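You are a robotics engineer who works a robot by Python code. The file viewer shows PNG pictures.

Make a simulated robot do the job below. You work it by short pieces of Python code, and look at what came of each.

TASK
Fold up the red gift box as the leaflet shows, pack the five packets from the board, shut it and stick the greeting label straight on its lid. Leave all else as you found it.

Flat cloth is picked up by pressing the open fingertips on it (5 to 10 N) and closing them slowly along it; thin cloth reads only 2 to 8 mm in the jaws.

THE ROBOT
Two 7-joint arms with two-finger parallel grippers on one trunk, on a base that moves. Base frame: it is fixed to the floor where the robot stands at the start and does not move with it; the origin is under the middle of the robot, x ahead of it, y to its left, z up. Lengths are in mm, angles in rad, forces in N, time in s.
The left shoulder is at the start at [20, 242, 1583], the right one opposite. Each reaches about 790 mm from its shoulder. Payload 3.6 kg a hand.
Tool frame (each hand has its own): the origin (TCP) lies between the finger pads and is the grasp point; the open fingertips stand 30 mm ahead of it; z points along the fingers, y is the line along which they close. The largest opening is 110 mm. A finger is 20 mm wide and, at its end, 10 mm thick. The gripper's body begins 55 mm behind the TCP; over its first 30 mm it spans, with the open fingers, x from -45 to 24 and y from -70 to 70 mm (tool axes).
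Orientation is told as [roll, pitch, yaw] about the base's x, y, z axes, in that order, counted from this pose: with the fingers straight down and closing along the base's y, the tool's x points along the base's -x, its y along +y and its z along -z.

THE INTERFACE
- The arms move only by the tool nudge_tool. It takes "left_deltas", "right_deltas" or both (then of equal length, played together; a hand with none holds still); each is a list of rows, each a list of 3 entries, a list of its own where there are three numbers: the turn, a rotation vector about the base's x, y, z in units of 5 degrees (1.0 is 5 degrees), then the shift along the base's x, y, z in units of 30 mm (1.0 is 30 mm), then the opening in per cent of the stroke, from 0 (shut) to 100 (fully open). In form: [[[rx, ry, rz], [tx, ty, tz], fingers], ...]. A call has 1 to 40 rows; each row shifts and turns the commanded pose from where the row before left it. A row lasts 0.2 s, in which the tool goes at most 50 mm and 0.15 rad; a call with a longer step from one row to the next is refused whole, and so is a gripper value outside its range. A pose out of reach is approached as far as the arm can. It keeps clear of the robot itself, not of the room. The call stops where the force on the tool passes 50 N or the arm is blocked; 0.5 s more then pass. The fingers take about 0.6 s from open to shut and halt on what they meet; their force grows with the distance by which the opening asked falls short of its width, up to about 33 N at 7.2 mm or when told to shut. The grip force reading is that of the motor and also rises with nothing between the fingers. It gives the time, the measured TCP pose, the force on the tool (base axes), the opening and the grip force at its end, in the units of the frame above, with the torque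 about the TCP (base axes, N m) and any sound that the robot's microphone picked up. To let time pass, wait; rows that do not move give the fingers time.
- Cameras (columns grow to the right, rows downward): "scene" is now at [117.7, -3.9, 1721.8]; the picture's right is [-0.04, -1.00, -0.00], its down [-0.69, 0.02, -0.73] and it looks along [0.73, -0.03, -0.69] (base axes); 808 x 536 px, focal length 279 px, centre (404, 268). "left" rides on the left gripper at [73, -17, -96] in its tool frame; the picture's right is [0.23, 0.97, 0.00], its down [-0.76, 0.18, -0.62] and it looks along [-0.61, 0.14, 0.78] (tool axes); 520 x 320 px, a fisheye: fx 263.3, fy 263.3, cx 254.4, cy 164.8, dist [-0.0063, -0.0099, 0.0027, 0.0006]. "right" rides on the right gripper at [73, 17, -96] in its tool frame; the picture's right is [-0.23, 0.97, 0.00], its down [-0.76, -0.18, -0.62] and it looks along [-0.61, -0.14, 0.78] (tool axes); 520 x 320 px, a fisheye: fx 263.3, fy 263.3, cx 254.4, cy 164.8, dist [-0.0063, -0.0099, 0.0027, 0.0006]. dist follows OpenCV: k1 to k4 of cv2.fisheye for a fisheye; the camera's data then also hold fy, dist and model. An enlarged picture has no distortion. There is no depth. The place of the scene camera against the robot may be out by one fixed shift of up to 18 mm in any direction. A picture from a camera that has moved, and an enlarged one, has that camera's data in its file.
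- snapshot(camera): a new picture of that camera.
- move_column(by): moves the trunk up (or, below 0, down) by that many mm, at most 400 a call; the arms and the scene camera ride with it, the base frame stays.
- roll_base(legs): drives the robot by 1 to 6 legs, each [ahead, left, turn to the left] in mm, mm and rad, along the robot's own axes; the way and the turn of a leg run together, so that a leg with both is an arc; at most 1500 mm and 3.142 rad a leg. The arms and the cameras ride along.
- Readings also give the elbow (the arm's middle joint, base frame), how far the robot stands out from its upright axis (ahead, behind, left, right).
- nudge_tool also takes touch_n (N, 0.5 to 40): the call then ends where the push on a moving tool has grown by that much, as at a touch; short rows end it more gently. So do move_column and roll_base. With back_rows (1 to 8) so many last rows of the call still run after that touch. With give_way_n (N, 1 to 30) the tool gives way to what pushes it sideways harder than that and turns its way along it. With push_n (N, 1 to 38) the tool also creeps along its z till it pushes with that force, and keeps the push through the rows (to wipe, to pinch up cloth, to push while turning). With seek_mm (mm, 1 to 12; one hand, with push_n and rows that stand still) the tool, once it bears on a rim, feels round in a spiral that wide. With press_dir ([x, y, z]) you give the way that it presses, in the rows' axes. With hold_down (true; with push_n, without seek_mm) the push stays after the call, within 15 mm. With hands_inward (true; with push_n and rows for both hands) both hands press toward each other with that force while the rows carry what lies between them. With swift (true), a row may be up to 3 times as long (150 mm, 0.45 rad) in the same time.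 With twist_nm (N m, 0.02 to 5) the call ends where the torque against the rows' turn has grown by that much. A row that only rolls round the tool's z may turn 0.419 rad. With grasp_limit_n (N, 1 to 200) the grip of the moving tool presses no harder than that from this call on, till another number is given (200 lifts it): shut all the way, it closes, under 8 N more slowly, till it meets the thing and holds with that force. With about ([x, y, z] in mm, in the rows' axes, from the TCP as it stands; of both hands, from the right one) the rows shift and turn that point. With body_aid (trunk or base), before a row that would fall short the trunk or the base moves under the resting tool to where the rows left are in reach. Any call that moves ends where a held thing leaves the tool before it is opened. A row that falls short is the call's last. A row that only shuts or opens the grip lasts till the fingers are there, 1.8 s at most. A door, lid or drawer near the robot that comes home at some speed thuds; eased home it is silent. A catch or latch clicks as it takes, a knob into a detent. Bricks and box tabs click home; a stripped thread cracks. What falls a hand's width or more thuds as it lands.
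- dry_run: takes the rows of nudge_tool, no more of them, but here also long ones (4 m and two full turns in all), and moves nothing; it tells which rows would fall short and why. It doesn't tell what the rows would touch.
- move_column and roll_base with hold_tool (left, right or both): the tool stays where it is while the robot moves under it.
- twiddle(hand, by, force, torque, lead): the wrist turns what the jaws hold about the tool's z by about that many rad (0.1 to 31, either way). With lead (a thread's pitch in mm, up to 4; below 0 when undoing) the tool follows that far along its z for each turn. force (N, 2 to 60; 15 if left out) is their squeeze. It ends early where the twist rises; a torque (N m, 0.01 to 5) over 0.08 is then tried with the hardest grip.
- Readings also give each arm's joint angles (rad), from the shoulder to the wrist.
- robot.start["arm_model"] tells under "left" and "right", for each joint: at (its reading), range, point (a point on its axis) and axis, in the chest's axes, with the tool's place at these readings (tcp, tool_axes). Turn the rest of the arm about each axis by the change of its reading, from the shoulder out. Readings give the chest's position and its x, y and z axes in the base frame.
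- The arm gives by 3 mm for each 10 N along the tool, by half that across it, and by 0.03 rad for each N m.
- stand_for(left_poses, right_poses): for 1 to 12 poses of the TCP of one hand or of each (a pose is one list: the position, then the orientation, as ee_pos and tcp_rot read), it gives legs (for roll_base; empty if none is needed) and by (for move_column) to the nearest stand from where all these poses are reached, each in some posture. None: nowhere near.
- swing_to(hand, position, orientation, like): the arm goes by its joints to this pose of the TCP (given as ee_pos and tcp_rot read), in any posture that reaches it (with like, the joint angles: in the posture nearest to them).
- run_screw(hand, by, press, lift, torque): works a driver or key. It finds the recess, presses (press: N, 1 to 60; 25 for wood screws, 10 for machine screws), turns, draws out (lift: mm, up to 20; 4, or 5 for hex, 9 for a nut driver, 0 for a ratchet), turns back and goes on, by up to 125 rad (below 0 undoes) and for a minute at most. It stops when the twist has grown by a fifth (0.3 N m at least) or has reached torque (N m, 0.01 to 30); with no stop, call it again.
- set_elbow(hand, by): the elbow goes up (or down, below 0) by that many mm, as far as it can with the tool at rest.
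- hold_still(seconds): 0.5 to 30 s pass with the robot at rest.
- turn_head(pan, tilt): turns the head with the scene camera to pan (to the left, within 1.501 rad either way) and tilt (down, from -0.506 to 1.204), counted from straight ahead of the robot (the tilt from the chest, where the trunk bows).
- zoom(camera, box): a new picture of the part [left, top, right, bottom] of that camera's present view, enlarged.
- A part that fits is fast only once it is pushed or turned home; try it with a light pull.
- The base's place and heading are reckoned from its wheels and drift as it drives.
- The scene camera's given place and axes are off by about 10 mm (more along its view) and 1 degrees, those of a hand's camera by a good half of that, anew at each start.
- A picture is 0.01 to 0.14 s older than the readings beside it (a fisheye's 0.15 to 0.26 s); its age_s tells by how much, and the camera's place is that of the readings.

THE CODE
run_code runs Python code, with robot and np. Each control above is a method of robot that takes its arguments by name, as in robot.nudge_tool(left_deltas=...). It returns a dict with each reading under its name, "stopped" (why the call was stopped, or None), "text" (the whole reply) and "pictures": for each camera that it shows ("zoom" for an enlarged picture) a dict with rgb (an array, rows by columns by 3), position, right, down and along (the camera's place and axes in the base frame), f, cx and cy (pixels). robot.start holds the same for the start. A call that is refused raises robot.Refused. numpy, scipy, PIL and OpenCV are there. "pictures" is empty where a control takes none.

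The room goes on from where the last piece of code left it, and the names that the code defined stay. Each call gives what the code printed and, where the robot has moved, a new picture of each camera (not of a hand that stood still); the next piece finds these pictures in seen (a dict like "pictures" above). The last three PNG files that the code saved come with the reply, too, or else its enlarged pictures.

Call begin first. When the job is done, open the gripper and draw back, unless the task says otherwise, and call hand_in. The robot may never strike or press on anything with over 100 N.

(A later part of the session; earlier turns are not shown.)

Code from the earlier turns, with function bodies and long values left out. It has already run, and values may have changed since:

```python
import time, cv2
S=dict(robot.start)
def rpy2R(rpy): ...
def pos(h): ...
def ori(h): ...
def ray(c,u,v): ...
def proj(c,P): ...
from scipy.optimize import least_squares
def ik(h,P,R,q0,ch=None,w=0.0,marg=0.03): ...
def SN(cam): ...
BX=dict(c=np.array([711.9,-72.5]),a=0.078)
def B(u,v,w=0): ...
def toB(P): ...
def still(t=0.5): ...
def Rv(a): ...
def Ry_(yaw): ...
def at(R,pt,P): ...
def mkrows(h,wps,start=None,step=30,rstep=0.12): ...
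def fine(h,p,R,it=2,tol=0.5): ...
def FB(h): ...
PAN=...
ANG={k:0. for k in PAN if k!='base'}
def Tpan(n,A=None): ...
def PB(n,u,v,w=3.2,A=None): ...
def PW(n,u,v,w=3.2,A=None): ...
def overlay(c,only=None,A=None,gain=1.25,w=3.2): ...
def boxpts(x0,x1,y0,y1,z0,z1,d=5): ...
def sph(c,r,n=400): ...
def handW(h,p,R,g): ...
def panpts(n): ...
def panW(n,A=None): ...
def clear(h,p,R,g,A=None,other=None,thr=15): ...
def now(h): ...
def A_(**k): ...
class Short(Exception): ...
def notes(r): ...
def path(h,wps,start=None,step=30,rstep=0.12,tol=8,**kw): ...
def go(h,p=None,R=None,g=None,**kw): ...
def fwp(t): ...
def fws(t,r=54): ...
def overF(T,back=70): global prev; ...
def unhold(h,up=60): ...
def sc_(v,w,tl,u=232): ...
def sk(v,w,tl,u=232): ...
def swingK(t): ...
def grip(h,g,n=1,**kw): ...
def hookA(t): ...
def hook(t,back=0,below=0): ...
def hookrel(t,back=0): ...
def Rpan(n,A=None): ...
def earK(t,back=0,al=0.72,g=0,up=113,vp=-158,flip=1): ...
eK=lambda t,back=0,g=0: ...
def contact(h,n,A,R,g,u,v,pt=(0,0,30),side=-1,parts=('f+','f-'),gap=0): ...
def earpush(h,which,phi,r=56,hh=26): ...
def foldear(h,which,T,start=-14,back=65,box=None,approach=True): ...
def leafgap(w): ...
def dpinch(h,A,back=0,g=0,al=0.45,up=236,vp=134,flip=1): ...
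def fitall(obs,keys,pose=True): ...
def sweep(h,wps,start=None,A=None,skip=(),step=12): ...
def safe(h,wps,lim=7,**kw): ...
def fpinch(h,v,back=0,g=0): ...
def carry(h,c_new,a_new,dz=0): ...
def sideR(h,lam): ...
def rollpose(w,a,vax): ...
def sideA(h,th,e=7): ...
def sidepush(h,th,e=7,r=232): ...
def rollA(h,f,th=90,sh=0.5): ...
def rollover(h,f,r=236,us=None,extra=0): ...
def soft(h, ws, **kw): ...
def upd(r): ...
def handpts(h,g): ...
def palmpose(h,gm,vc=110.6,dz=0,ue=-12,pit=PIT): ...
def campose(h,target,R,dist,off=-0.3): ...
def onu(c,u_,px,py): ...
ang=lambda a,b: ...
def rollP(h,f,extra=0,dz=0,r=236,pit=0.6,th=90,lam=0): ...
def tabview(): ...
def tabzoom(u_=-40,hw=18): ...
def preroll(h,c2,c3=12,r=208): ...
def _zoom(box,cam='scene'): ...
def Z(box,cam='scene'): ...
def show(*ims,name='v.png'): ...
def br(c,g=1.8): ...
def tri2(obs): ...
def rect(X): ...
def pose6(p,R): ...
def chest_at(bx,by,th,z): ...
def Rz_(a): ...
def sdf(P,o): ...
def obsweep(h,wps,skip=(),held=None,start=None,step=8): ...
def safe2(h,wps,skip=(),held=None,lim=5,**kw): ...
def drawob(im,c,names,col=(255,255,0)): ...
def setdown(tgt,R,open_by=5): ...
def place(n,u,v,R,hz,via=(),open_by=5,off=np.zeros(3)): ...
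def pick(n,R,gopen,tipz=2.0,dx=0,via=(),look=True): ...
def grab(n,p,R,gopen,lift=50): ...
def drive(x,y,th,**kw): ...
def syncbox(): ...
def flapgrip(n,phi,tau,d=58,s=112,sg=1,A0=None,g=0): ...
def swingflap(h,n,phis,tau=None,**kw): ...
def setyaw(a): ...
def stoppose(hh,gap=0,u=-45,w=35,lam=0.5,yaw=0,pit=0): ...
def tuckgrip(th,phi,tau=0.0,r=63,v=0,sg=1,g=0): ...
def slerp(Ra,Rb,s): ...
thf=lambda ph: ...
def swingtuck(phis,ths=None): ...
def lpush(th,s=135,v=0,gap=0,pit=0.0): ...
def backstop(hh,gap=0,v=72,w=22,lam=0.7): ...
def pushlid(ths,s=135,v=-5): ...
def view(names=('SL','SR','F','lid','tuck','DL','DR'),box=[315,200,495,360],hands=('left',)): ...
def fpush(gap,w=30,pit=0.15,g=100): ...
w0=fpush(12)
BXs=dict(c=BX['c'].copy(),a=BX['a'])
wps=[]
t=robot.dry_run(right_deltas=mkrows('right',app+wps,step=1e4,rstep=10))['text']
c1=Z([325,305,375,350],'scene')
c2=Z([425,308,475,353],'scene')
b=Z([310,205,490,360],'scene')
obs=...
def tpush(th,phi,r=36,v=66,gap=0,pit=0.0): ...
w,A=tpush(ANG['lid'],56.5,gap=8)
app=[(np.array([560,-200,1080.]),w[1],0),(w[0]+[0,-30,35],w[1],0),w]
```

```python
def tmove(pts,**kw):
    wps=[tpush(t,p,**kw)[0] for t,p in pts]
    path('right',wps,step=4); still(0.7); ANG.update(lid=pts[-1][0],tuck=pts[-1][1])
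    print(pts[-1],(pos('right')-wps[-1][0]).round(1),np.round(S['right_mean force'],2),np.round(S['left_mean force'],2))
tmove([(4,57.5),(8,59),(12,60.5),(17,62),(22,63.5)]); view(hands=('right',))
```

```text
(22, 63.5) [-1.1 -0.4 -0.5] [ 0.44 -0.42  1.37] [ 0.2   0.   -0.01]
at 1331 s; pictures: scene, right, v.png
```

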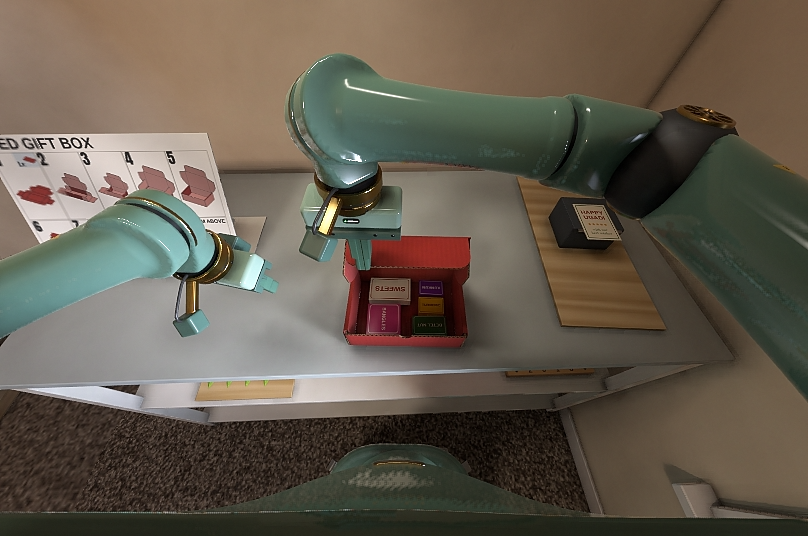

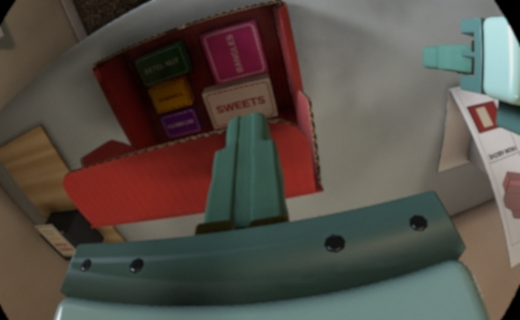

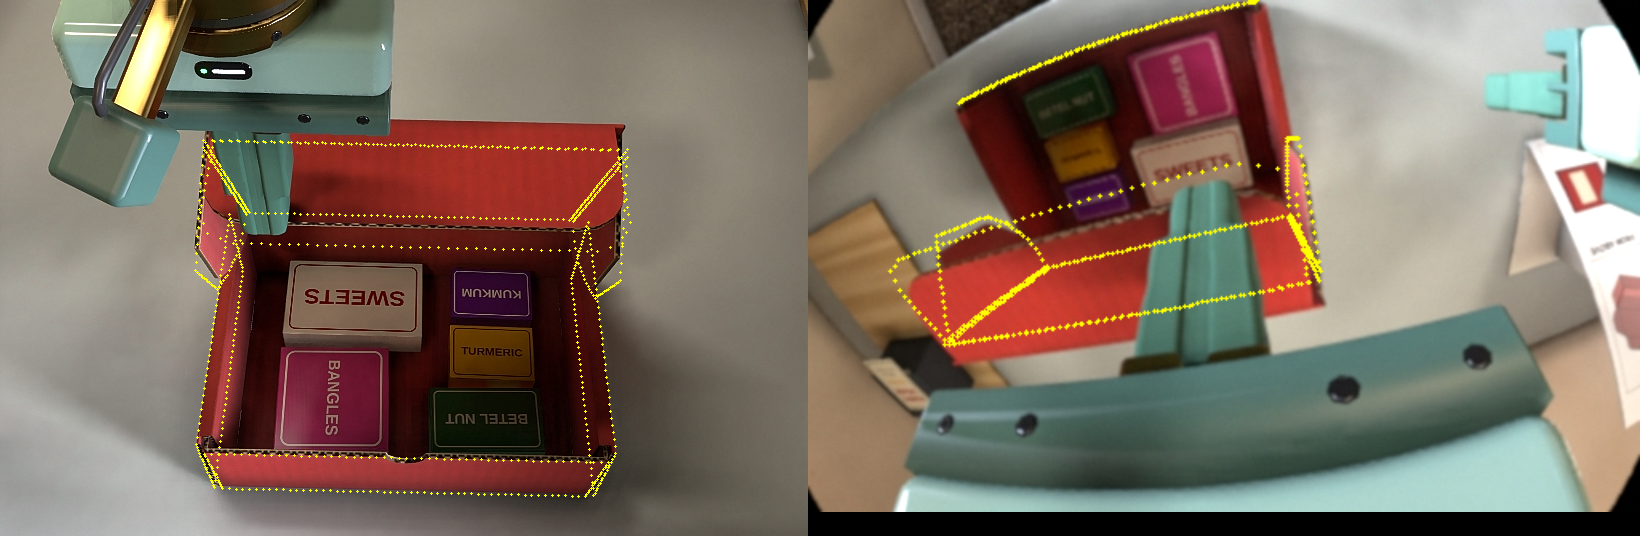

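```python
c4=Z([425,228,480,283],'scene'); d=Z([40,90,340,250],'right')
show(br(c4,1.4),br(d,1.4))
```

```text
at 1331 s; pictures: v.png
```

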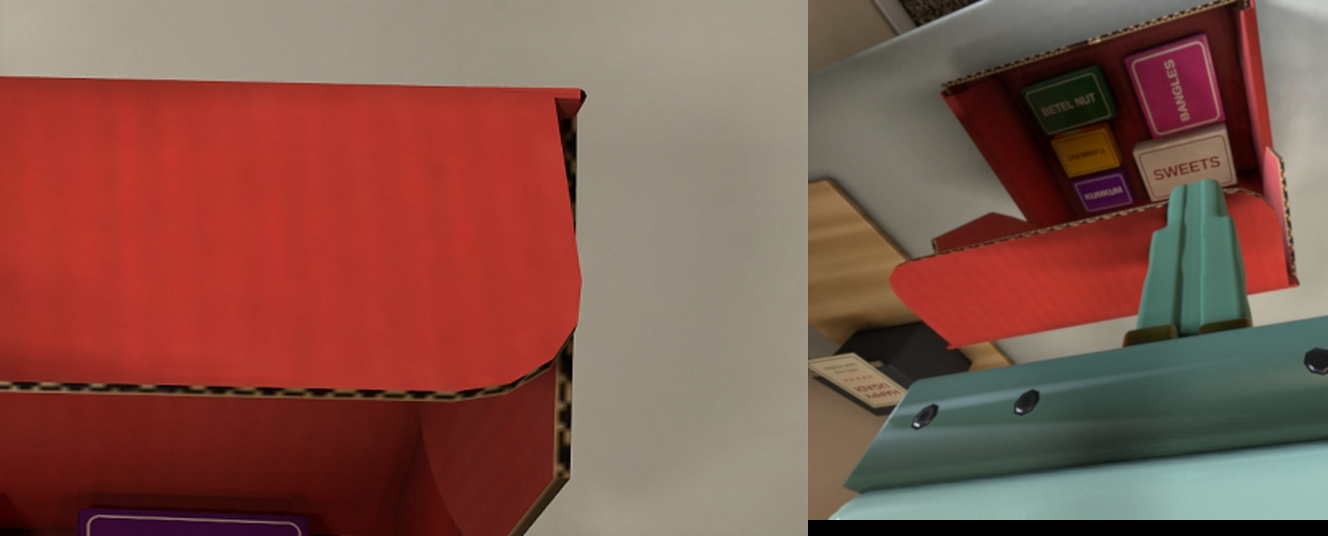

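```python
PAN['tuck']=(PAN['tuck'][0],PAN['tuck'][1],[(295,97),(329,97),(340,95),(349,89),(355,80),(357,69),(357,-69),(355,-80),(349,-89),(340,-95),(329,-97),(295,-97)])
obs=[(c4,'tuck',(296,-97,0),(556,98)),(c4,'tuck',(357,-69,0),(457,391)),(c4,'tuck',(329,-97,0),(581,277)),(d,'tuck',(296,-97,0),(144,343)),(d,'tuck',(296,97,0),(479,283)),(c4,'DR',(267.4,-160.2,0),(571,478))]
fitall(obs,['lid','tuck'],pose=False)
def ontuck(pt=(-9.5,0,29.7),A=None):
    R,t=Tpan('tuck',A); q=R.T@(toB(pos('right')+ori('right')@np.array(pt))-t); return (q-[295,0,0]).round(1)
print(ontuck(),ontuck((9.5,0,29.7)))
show(overlay(c4,['lid','tuck','DR'],None,1.4,w=0),overlay(d,['lid','tuck','F'],None,1.4,w=0))
```

```text
box [584.7 -23.6] 0.0018 {'lid': 17.7, 'tuck': 70.0} [1.2 4.9 3.1 0.8 0.6 1.3]
[47.3 65.8  1.8] [66.3 64.6  2.6]
at 1331 s; pictures: v.png
```

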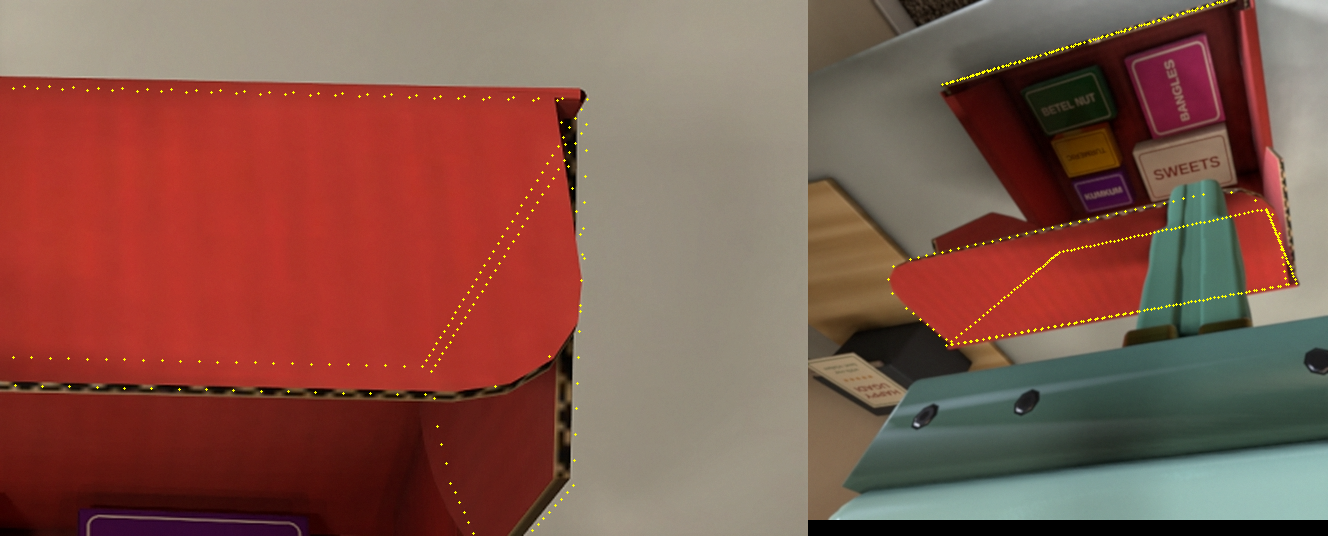

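```python
w,_=tpush(7,58,gap=10)
path('right',[tpush(12,65,r=47)[0],tpush(7,58,r=46,gap=6)[0],w],step=6); still(0.7)
c4=Z([425,205,480,260],'scene'); im0=overlay(c4,['lid','tuck','DR'],A_(lid=6,tuck=58),1.4,w=0)
tmove([(6,58),(9,63),(12,68),(15,72),(19,75),(24,77)],r=35)
c4=Z([415,228,490,303],'scene'); im1=overlay(c4,['lid','tuck','DR'],None,1.4,w=0)
show(im0,im1)
```

```text
(24, 77) [-0.5  0.6  1.6] [ 0.28 -0.6   1.7 ] [-0.01  0.   -0.42]
at 1340 s; pictures: scene, right, v.png
```

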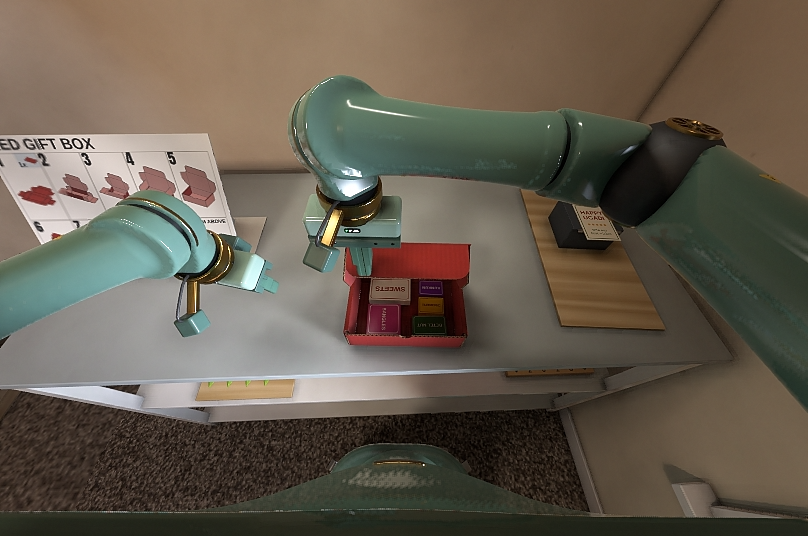

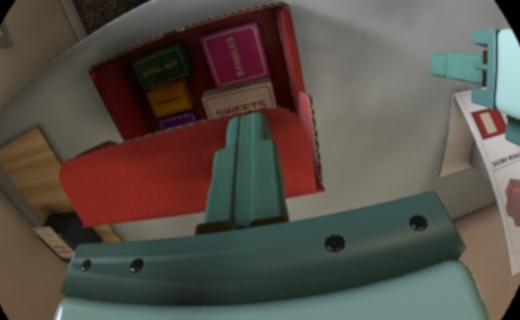

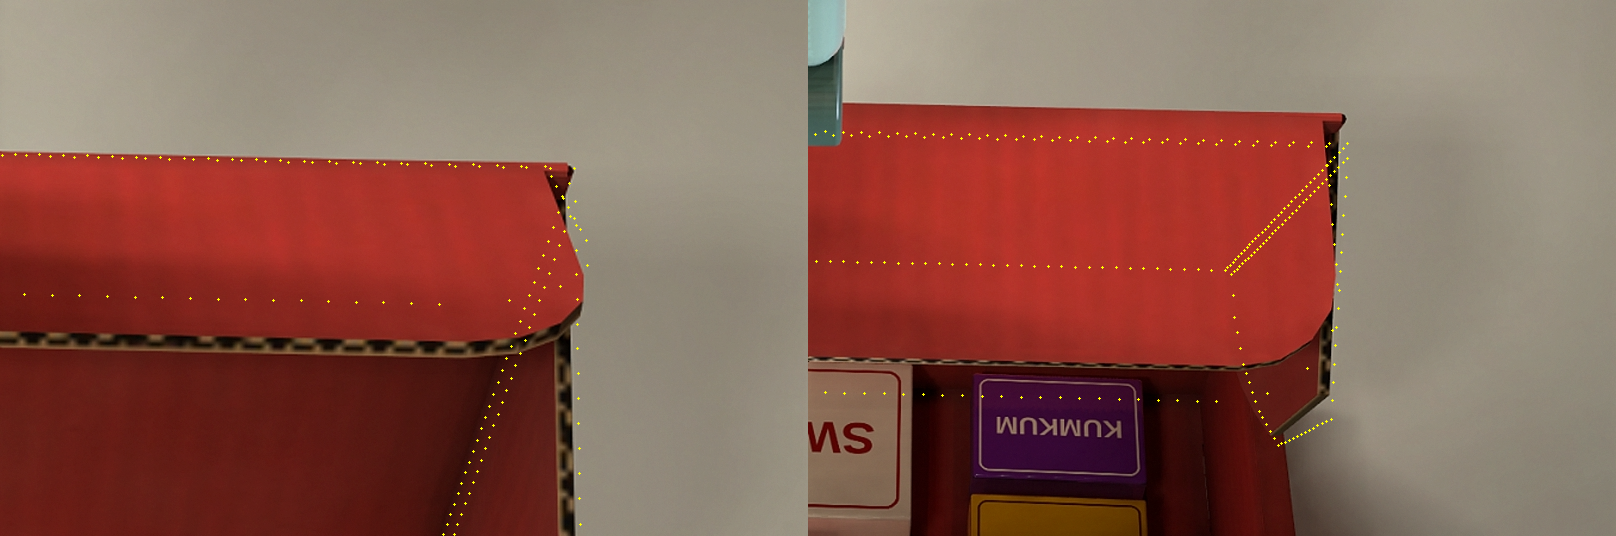

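```python
fitall([(c4,'tuck',(296,-97,0),(515,121)),(c4,'tuck',(357,-69,0),(432,366)),(c4,'DR',(267.4,-160.2,0),(522,396))],['lid','tuck'],pose=False)
print(ontuck(),ontuck((9.5,0,29.7)))
rc=float(ontuck()[0]); 
tmove([(26,79),(30,80),(34,80.5),(38,81)],r=rc)
c4=Z([415,245,490,320],'scene'); im1=overlay(c4,['lid','tuck','DR'],None,1.4,w=0)
show(im1,cv2.resize(overlay(SN('left'),['lid','tuck','DL','PL'],None,1.5,w=0),None,fx=1.6,fy=1.6))
```

```text
box [584.7 -23.6] 0.0018 {'lid': 21.9, 'tuck': 72.2} [1.2 3.9 0.7]
[40.5 66.6  4.4] [59.4 65.3  3.1]
(38, 81) [-0.7 -0.1 -0.5] [0.1  0.06 1.97] [-0.05  0.22 -0.17]
at 1343 s; pictures: scene, right, v.png
```

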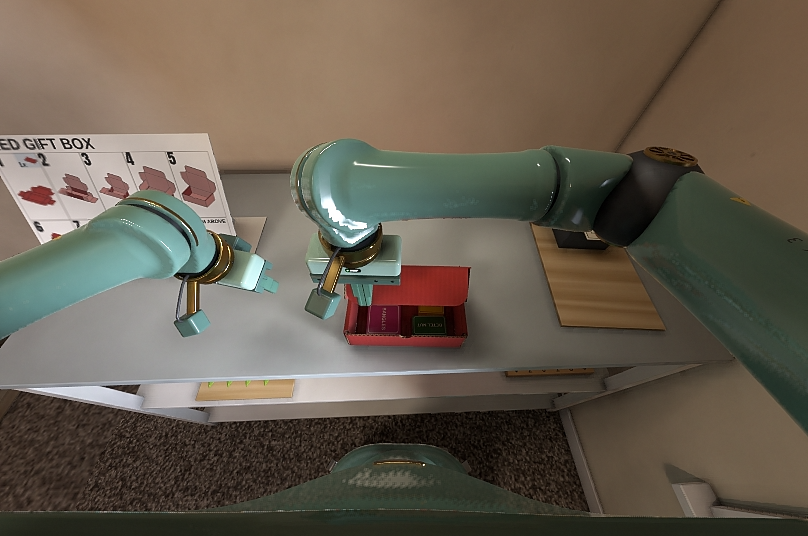

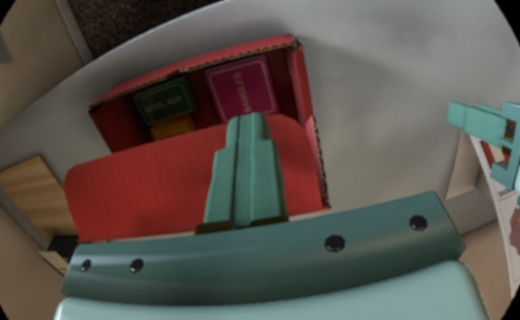

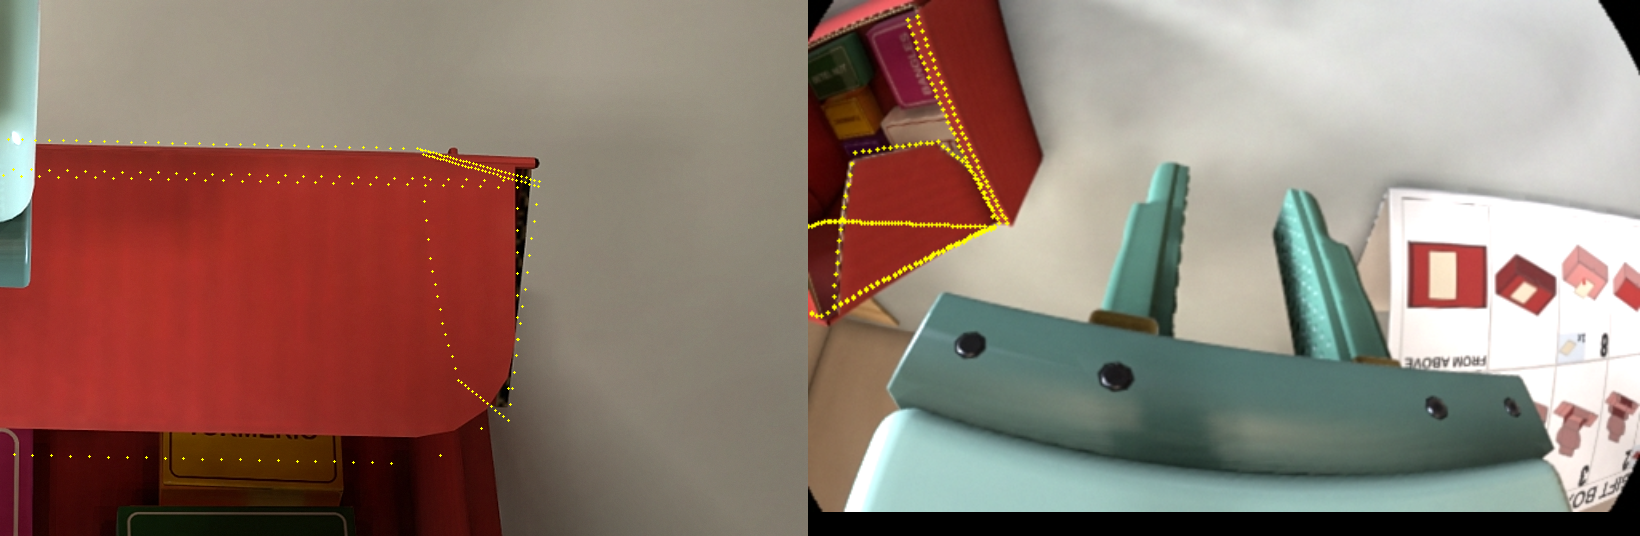

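```python
Rs=rpy2R([0,-0.75,-np.pi/2]); print(Rs[:,2])
wps=[(np.array([520,225,925.]),Rs,100)]
t=robot.dry_run(left_deltas=mkrows('left',wps,step=1e4,rstep=10))['text']; print(t,sweep('left',wps)); assert 'every row' in t
safe('left',wps,step=20); still(0.6)
c=SN('left'); q=proj(c,PW('tuck',320,97,0)); print(q)
d=Z([q[0]-70,max(0,q[1]-75),q[0]+70,q[1]+65],'left')
show(br(d,1.5),overlay(d,['lid','tuck','DL','F'],None,1.5,w=0),overlay(c,['lid','tuck','DL','F'],None,1.5,w=0))
```

```text
[ 5.55111512e-17 -6.81638760e-01 -7.31688869e-01]
every row is in reach (99, '')
[255.24330651 218.00749311]
at 1347 s; pictures: scene, left, v.png
```

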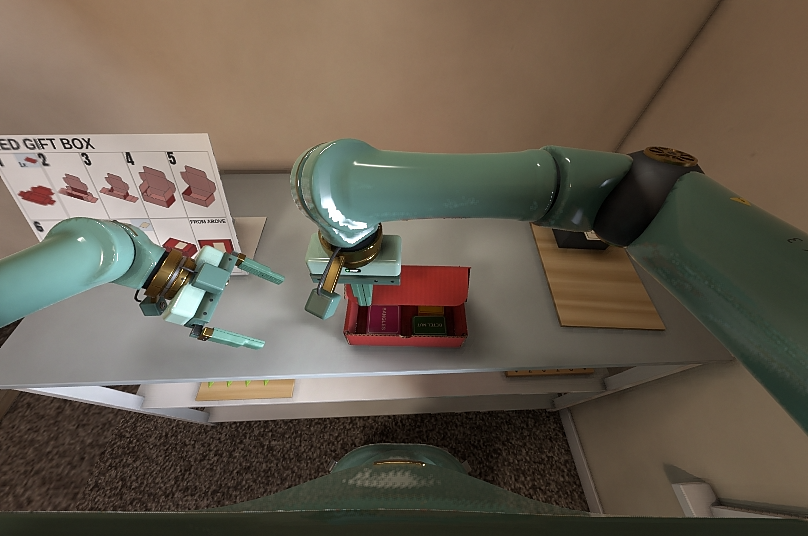

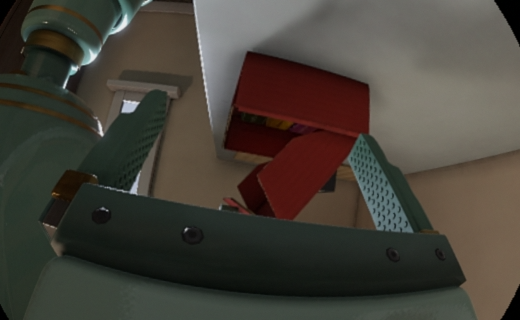

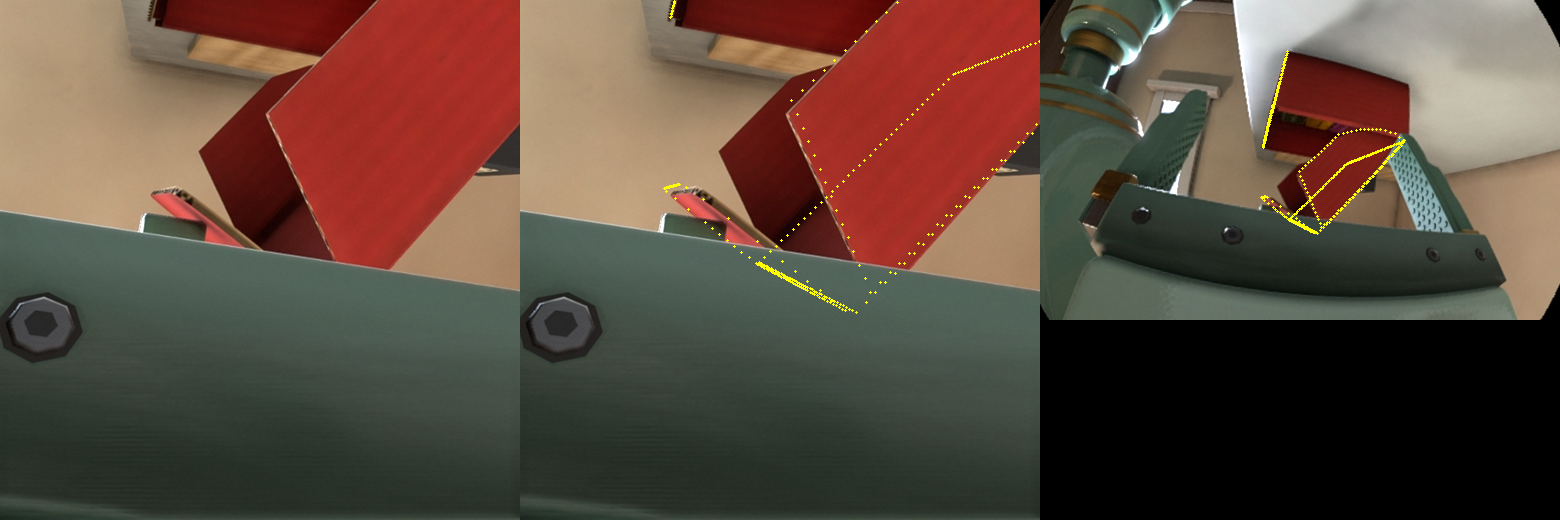

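```python
go('left',np.array([525,220,985.]),Rs,step=20); still(0.6)
c=SN('left'); q=proj(c,PW('tuck',320,97,0)); print(q)
d=Z([q[0]-60,max(0,q[1]-70),q[0]+60,q[1]+50],'left')
show(br(d,1.5),overlay(d,['lid','tuck','DL','F'],None,1.5,w=0),overlay(c,['lid','tuck','DL','F','SL'],None,1.5,w=0))
for pt in [(-10,10,30),(10,10,30)]: print(proj(d,pos('right')+ori('right')@np.array(pt)))
```

```text
[259.95931302 159.14963581]
[198.4197834  278.89600381]
[123.17776839 265.90199096]
at 1349 s; pictures: scene, left, v.png
```

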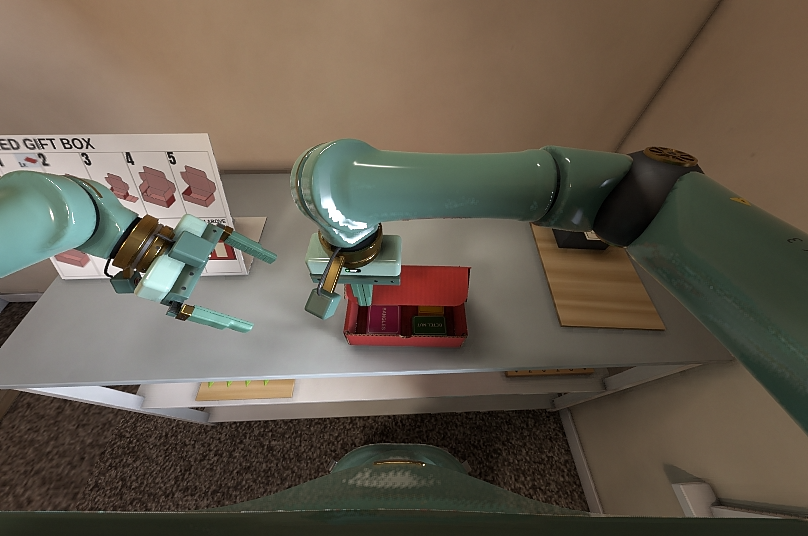

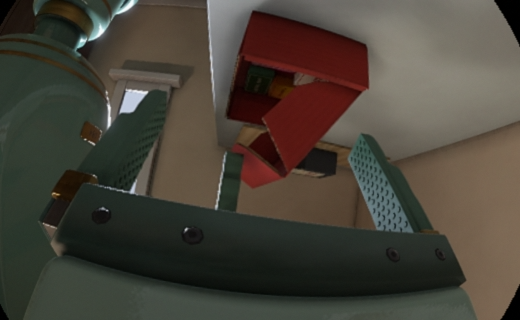

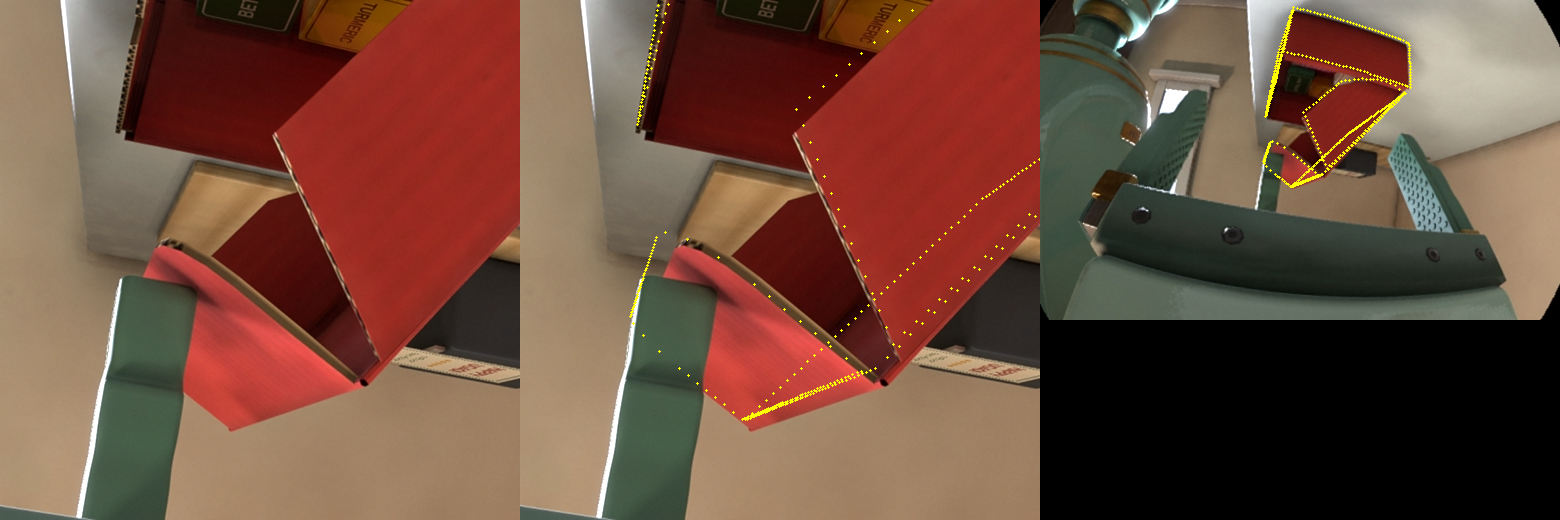

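```python
e=Z([50,100,340,250],'right')
def res(x):
    A=A_(lid=x[0],tuck=x[1]); L=295+x[2]; out=[]
    dl=np.array([x[3],0,x[4]]); ds=np.array([x[5],x[6],0])
    for cc,n,q,p,dd in [(d,'lid',(295,102.3,1.55),(364,383),dl),(d,'lid',(295,-102.3,0),(230,430),dl),(d,'DL',(267.4,160.2,0),(274,133),dl),(d,'tuck',(L,69,0),(160,246),dl),(d,'F',(-143.5,-110,0),(118,132),dl),
        (c4,'tuck',(296,-97,0),(516,168),ds),(c4,'tuck',(L,-69,0),(420,436),ds),(c4,'K',(144.5,-110,1.55),(453,152),ds)]:
        o,r_=ray(cc,*p); out+=list(np.cross(PW(n,*q,A=A)+dd-o,r_))
    return np.r_[out,x[3:]*0.2]
s=least_squares(res,[37,80,62,0,0,0,0]); print(s.x.round(1),np.linalg.norm(res(s.x)[:24].reshape(-1,3),axis=1).round(1))
A=A_(lid=s.x[0],tuck=s.x[1]); print(ontuck((-10,0,30),A))
show(br(e,1.4),overlay(e,['lid','tuck','F'],A,1.4,w=0))
```

```text
[36.7 86.1 60.9  0.5  2.5  1.9 -3.6] [0.9 0.6 1.7 0.8 0.9 3.6 3.6 0.1]
[44.5 66.  -1.9]
at 1349 s; pictures: v.png
```

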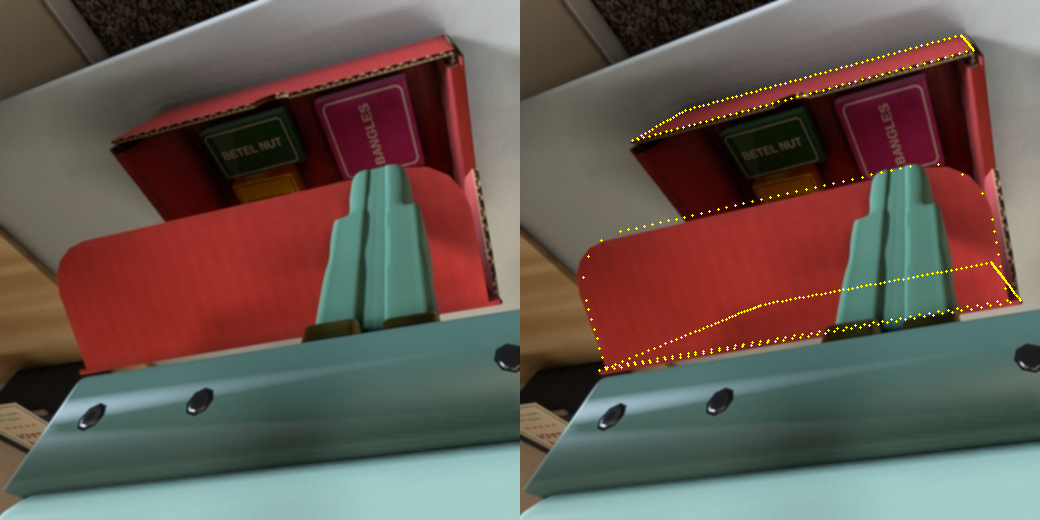

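```python
ANG.update(lid=36.7,tuck=84)
still(4); print(np.round(S['right_mean force'],2),np.round(S['left_mean force'],2))
wa=backstop('left',gap=0.3,v=76,w=22,lam=0.85); oth=now('right')
print(clear('left',*wa,None,oth,thr=20))
wb=backstop('left',gap=10,v=76,w=22,lam=0.85)
wps=[(np.array([600,260,930.]),slerp(Rs,wa[1],0.6),0),(wb[0]+[5,110,50],wa[1],0),(wb[0]+[0,45,20],wa[1],0),wb]
t=robot.dry_run(left_deltas=mkrows('left',wps+[wa],step=1e4,rstep=10))['text']; print(t,sweep('left',wps)); assert 'every row' in t
safe('left',wps,step=20,lim=5); still(0.6)
c=SN('left'); show(cv2.resize(overlay(c,['lid','K','DL','SL','base'],None,1.5,w=0),None,fx=2,fy=2)); print(S['left_joint angles'],S['left_elbow'])
```

```text
[-0.7  -0.22  1.55] [-0.06 -0.05 -0.01]
f+/base:11 f+/K:-0 f+/lid:18 f+/eKL:-0 f+/SL:-1 f+/PL:10 f+/IL:4 f+/DL:19 f+/table:14 f-/base:19 f-/K:0 f-/lid:4 f-/eKL:0 f-/SL:-1 f-/PL:4 f-/IL:4 f-/DL:5 body/lid:17 body/DL:17
every row is in reach (np.float64(7.5), 'f+/SL s=1.00')
[0.899, 0.464, -1.093, 1.115, 2.107, -1.168, 0.503] [429.5, 340.8, 1030.8]
at 1358 s; pictures: scene, left, v.png
```

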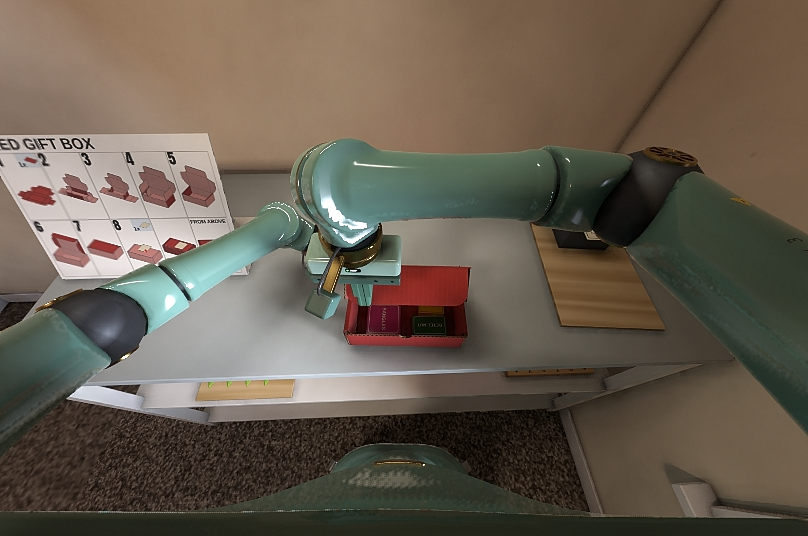

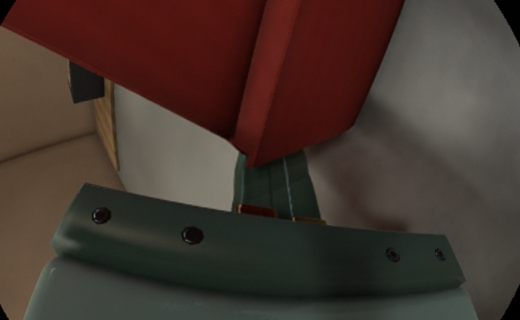

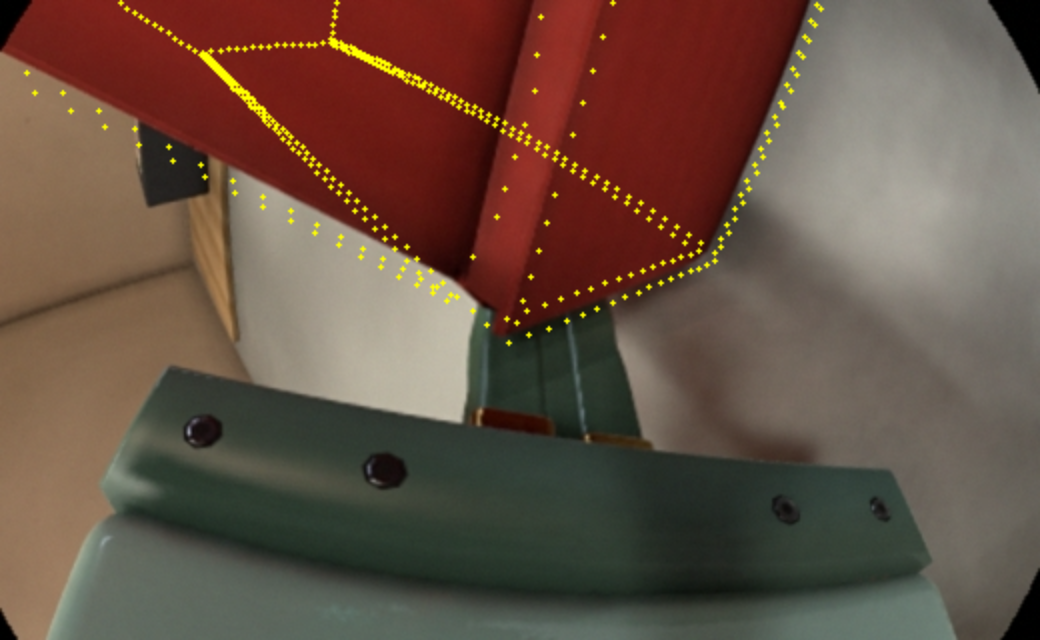

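```python
go('left',wa[0]+[2,0,0],wa[1],step=4); fine('left',wa[0],wa[1]); print(toB(pos('left')).round(1),toB(wa[0]).round(1))
def tpush(th,phi,r=36,v=66,gap=0,pit=0.0):
    A=A_(lid=th,tuck=phi); R=Rv(-pit)@Ry_(0); be=np.radians(th+phi-90)-pit
    P=PW('tuck',295+r,v,-gap-20*max(0,-np.sin(be)),A)
    return (at(R,[-10,0,30],P),R,0),A
def tview(box=[400,265,490,350]):
    global c4,e
    c4=Z(box,'scene'); e=Z([60,30,340,250],'right')
    show(overlay(c4,['lid','tuck','DR','F'],None,1.4,w=0),overlay(e,['lid','tuck','F'],None,1.4,w=0),br(e,1.4))
tmove([(40,85),(44,86),(48,88),(52,90),(55,93)],r=43); still(2); print(np.round(S['right_mean force'],2),np.round(S['left_mean force'],2))
tview()
```

```text
[ 86.5 100.2  39.6] [87.9 99.  41.3]
(55, 93) [-0.6  0.3 -0.8] [0.05 0.   0.12] [ 0.7  -0.07  0.23]
[0.11 0.2  0.16] [ 0.39  0.23 -0.02]
at 1367 s; pictures: scene, right, left, v.png
```

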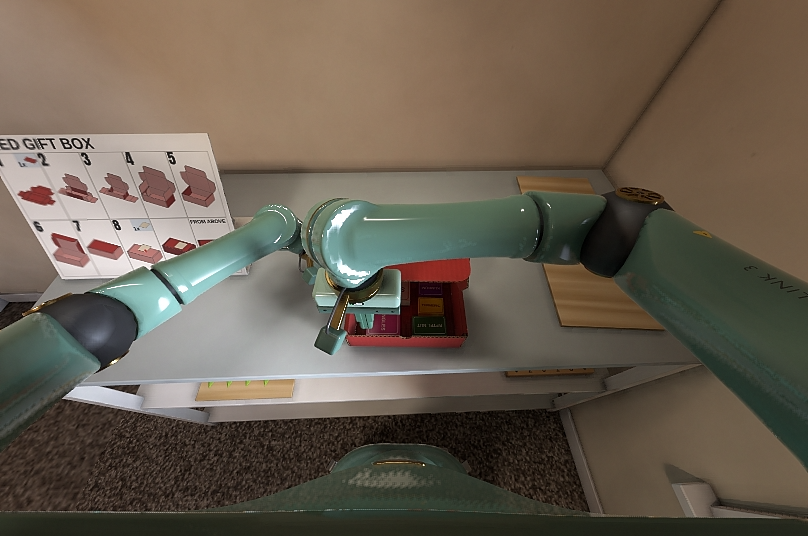

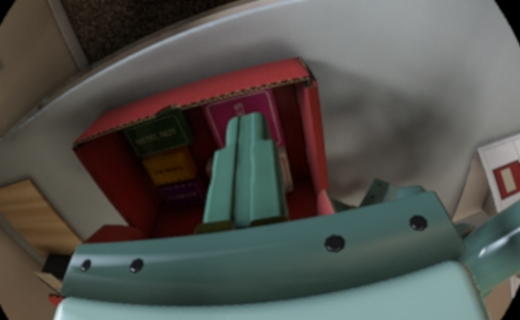

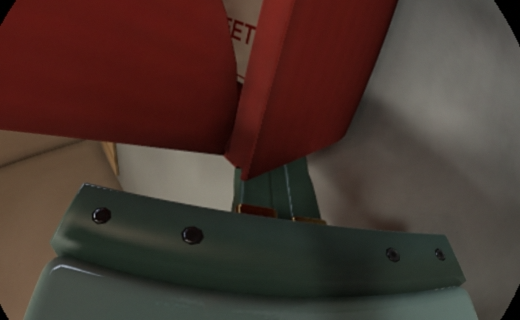

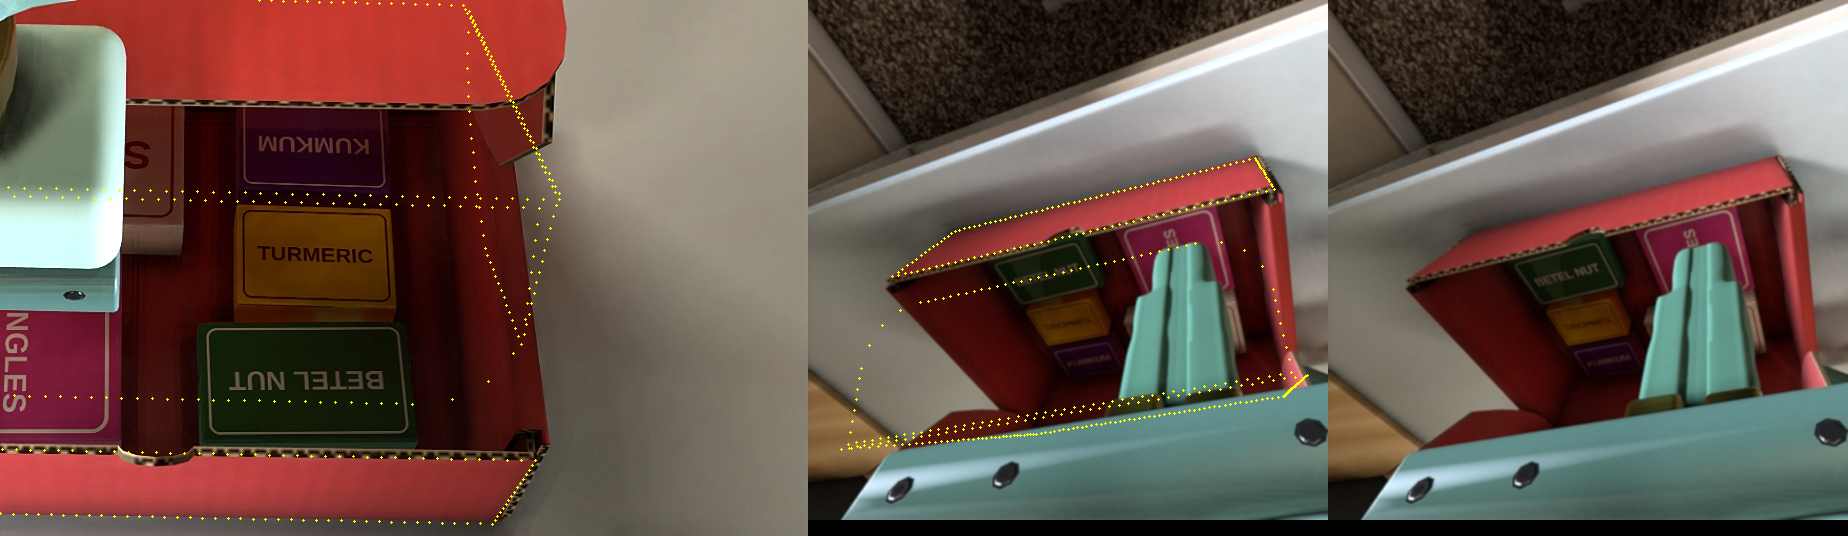

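```python
R=ori('right')
go('right',pos('right')+[-22,0,10],R,step=6)
go('right',pos('right')+[0,-10,60],R,step=15)
go('right',np.array([500,-120,1060.]),R,step=20); still(0.6)
b=Z([320,225,490,360],'scene'); c=SN('left')
ANG.update(lid=20,tuck=66)
show(overlay(b,['lid','tuck','DR','F','SL'],None,1.4,w=0),br(b,1.4))
```

```text
at 1372 s; pictures: scene, right, v.png
```

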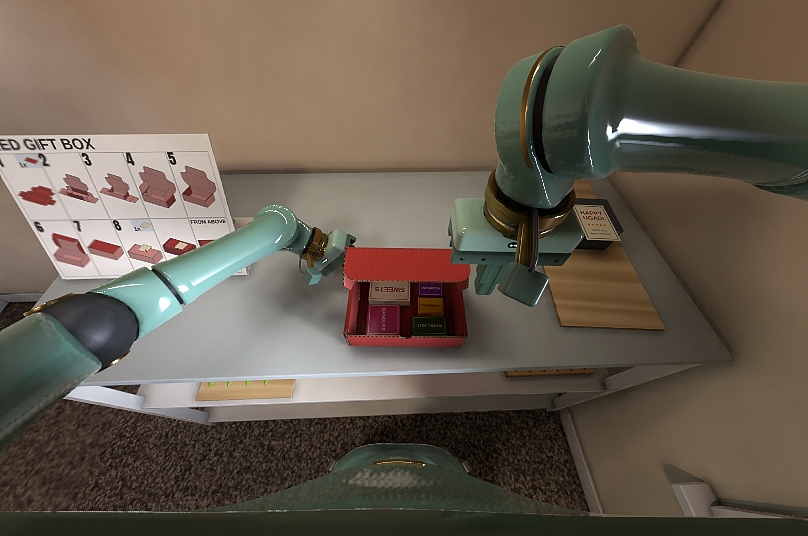

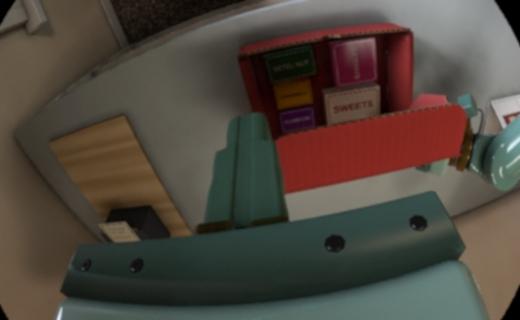

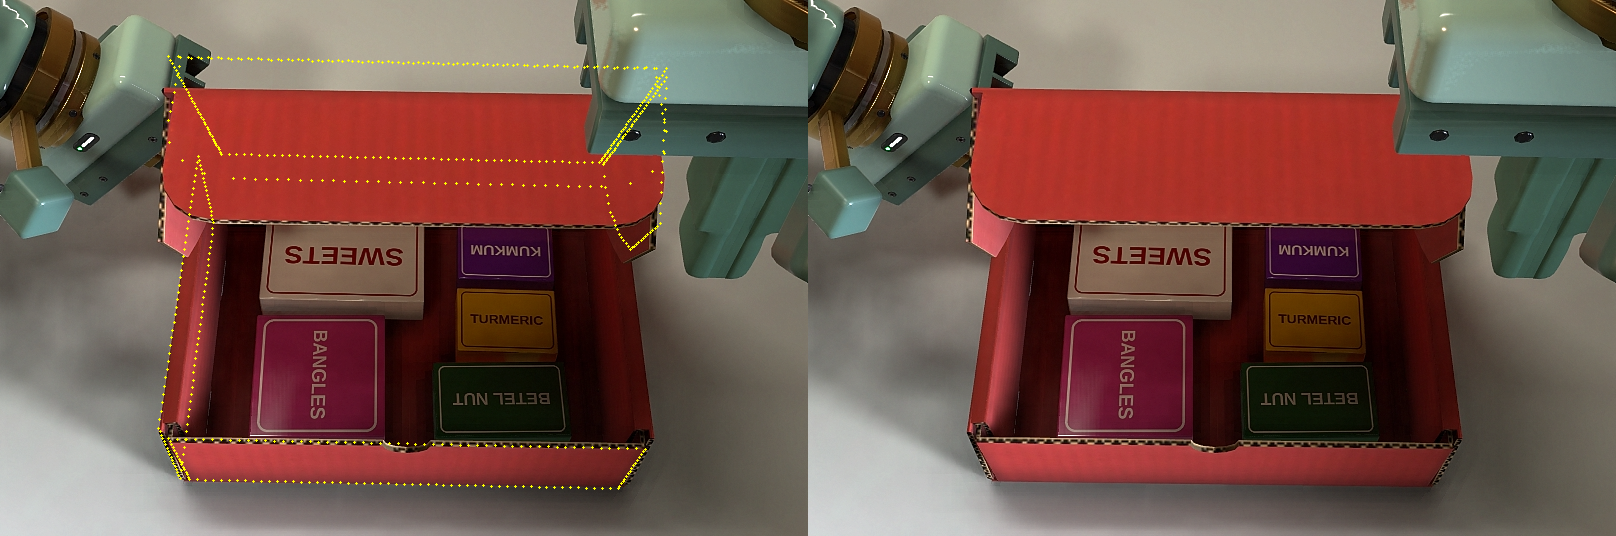

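```python
obs=[(b,'F',(-143.5,110,0),(171,441)),(b,'F',(-143.5,-110,0),(643,446)),(b,'base',(-76,113.5,0),(183,481)),(b,'base',(-76,-113.5,0),(627,487)),
(b,'SL',(-77,181.7,0),(160,433)),(b,'SR',(-77,-181.7,0),(654,438)),(b,'tuck',(296,97,0),(175,92)),(b,'DL',(267.4,160.2,0),(158,241)),(b,'DR',(267.4,-160.2,0),(655,251))]
fitall(obs,['F','lid']); syncbox()
def tuckfit(c,px,L=60.5,rng=(50,115),w=0):
    # angle at which the flap's free edge passes through this pixel
    o,r_=ray(c,*px); best=[]
    for ph in np.arange(*rng,0.25):
        A=A_(tuck=ph); P=PW('tuck',295+L,0,w,A); ev=B(0,1,0)-B(0,0,0); n_=np.cross(r_,ev); n_/=np.linalg.norm(n_); best.append((abs((P-o)@n_),ph))
    return min(best)
print(tuckfit(b,(400,221)))
ANG['tuck']=tuckfit(b,(400,221))[1]
def vblock(th,phi,r=42,s=92,v=66,gapT=0,gapL=0):
    A=A_(lid=th,tuck=phi); Pt=PW('tuck',295+r,v,-gapT,A); Pl=PW('lid',146+s,v,-gapL,A)
    dv=Pl-Pt; g=np.linalg.norm(dv); uu=B(1,0,0)-B(0,0,0); gam=np.arctan2(dv[2],dv@uu); R=Rv(-gam)@Ry_(np.pi/2)
    return (at(R,[0,0,30],(Pt+Pl)/2),R,float(g/1.1)),A,gam
def rear(th,s,gam=0,g=100,v=66,gapL=0):
    A=A_(lid=th); R=Rv(-gam)@Ry_(np.pi/2); sg=np.sign(R[0,1])
    return (at(R,[0,sg*g*0.55,30],PW('lid',146+s,v,-gapL,A)),R,g),A
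oth=now('left'); q=np.array(S['right_joint angles'])
for th,s in [(26,138),(35,138),(45,135),(50,115),(55,92)]:
    w,A=rear(th,s); q,ep,er=ik('right',w[0],w[1],q,w=0.02); print('R',th,s,toB(w[0]).round(0),round(ep,1),q.round(2),clear('right',*w,A,oth,thr=14))
for th,ph in [(55,70),(57,80),(59,90),(60,101),(66,101),(71,101)]:
    w,A,gam=vblock(th,ph); q,ep,er=ik('right',w[0],w[1],q,w=0.02); print('V',th,ph,round(np.degrees(gam)),round(w[2]*1.1),toB(w[0]).round(0),round(ep,1),q.round(2),PB('tuck',355.5,0,0,A).round(1),clear('right',*w,A,oth,thr=14))
```

```text
box [583.5 -23.3] 0.0115 {'F': 87.5, 'lid': 24.8} [1.  1.1 0.4 1.3 0.8 0.2 0.7 0.4 1.2]
(np.float64(0.027749308185844323), np.float64(65.25))
R 26 138 [-38.  62. 226.] 0.0 [ 1.21 -0.   -1.18  1.7   2.18 -2.6   0.95] f-/lid:-0 f-/tuck:4
R 35 138 [-57.  62. 216.] 0.0 [ 1.18  0.01 -1.22  1.76  2.16 -2.59  0.99] f-/lid:-0 f-/tuck:6
R 45 135 [-73.  62. 198.] 0.0 [ 1.13  0.01 -1.24  1.81  2.11 -2.58  1.01] f-/lid:-0 f-/tuck:9
R 50 115 [-66.  62. 177.] 0.0 [ 1.05  0.   -1.21  1.77  2.02 -2.59  0.94] f-/lid:0
R 55 92 [-53.  62. 156.] 0.0 [ 0.97 -0.01 -1.16  1.7   1.9  -2.59  0.83] f+/tuck:6 f-/lid:0 f-/OTHER:57
V 55 70 -6 83 [-37.  66. 160.] 0.0 [ 1.   -0.05 -1.11  1.56  1.99 -2.59  0.76] [-96.5   0.  123.7] f+/tuck:-0 f-/lid:-0 f-/OTHER:54
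V 57 80 0 78 [-40.  66. 153.] 0.0 [ 0.95 -0.04 -1.13  1.64  1.86 -2.59  0.76] [-91.4   0.  109.6] f+/tuck:-0 f-/lid:-0 f-/OTHER:56
V 59 90 6 73 [-41.  66. 147.] 0.0 [ 0.91 -0.03 -1.14  1.7   1.72 -2.58  0.75] [-84.2   0.   97.3] f+/tuck:-0 f-/lid:-0 f-/OTHER:56
V 60 101 10 66 [-41.  66. 142.] 0.0 [ 0.87 -0.03 -1.17  1.74  1.6  -2.56  0.73] [-74.2   0.   89.4] f+/tuck:-0 f-/lid:-0 f-/OTHER:56
V 66 101 16 66 [-48.  66. 130.] 0.0 [ 0.83 -0.01 -1.23  1.8   1.41 -2.49  0.7 ] [-75.3   0.   73.6] f+/tuck:-0 f-/lid:-0 f-/OTHER:56
V 71 101 21 66 [-52.  66. 119.] 0.0 [ 0.82  0.01 -1.3   1.83  1.26 -2.42  0.68] [-74.9   0.   60.4] f+/F:5 f+/tuck:-0 f-/lid:-0 f-/OTHER:56
at 1372 s; pictures: none, as the robot has not moved
```

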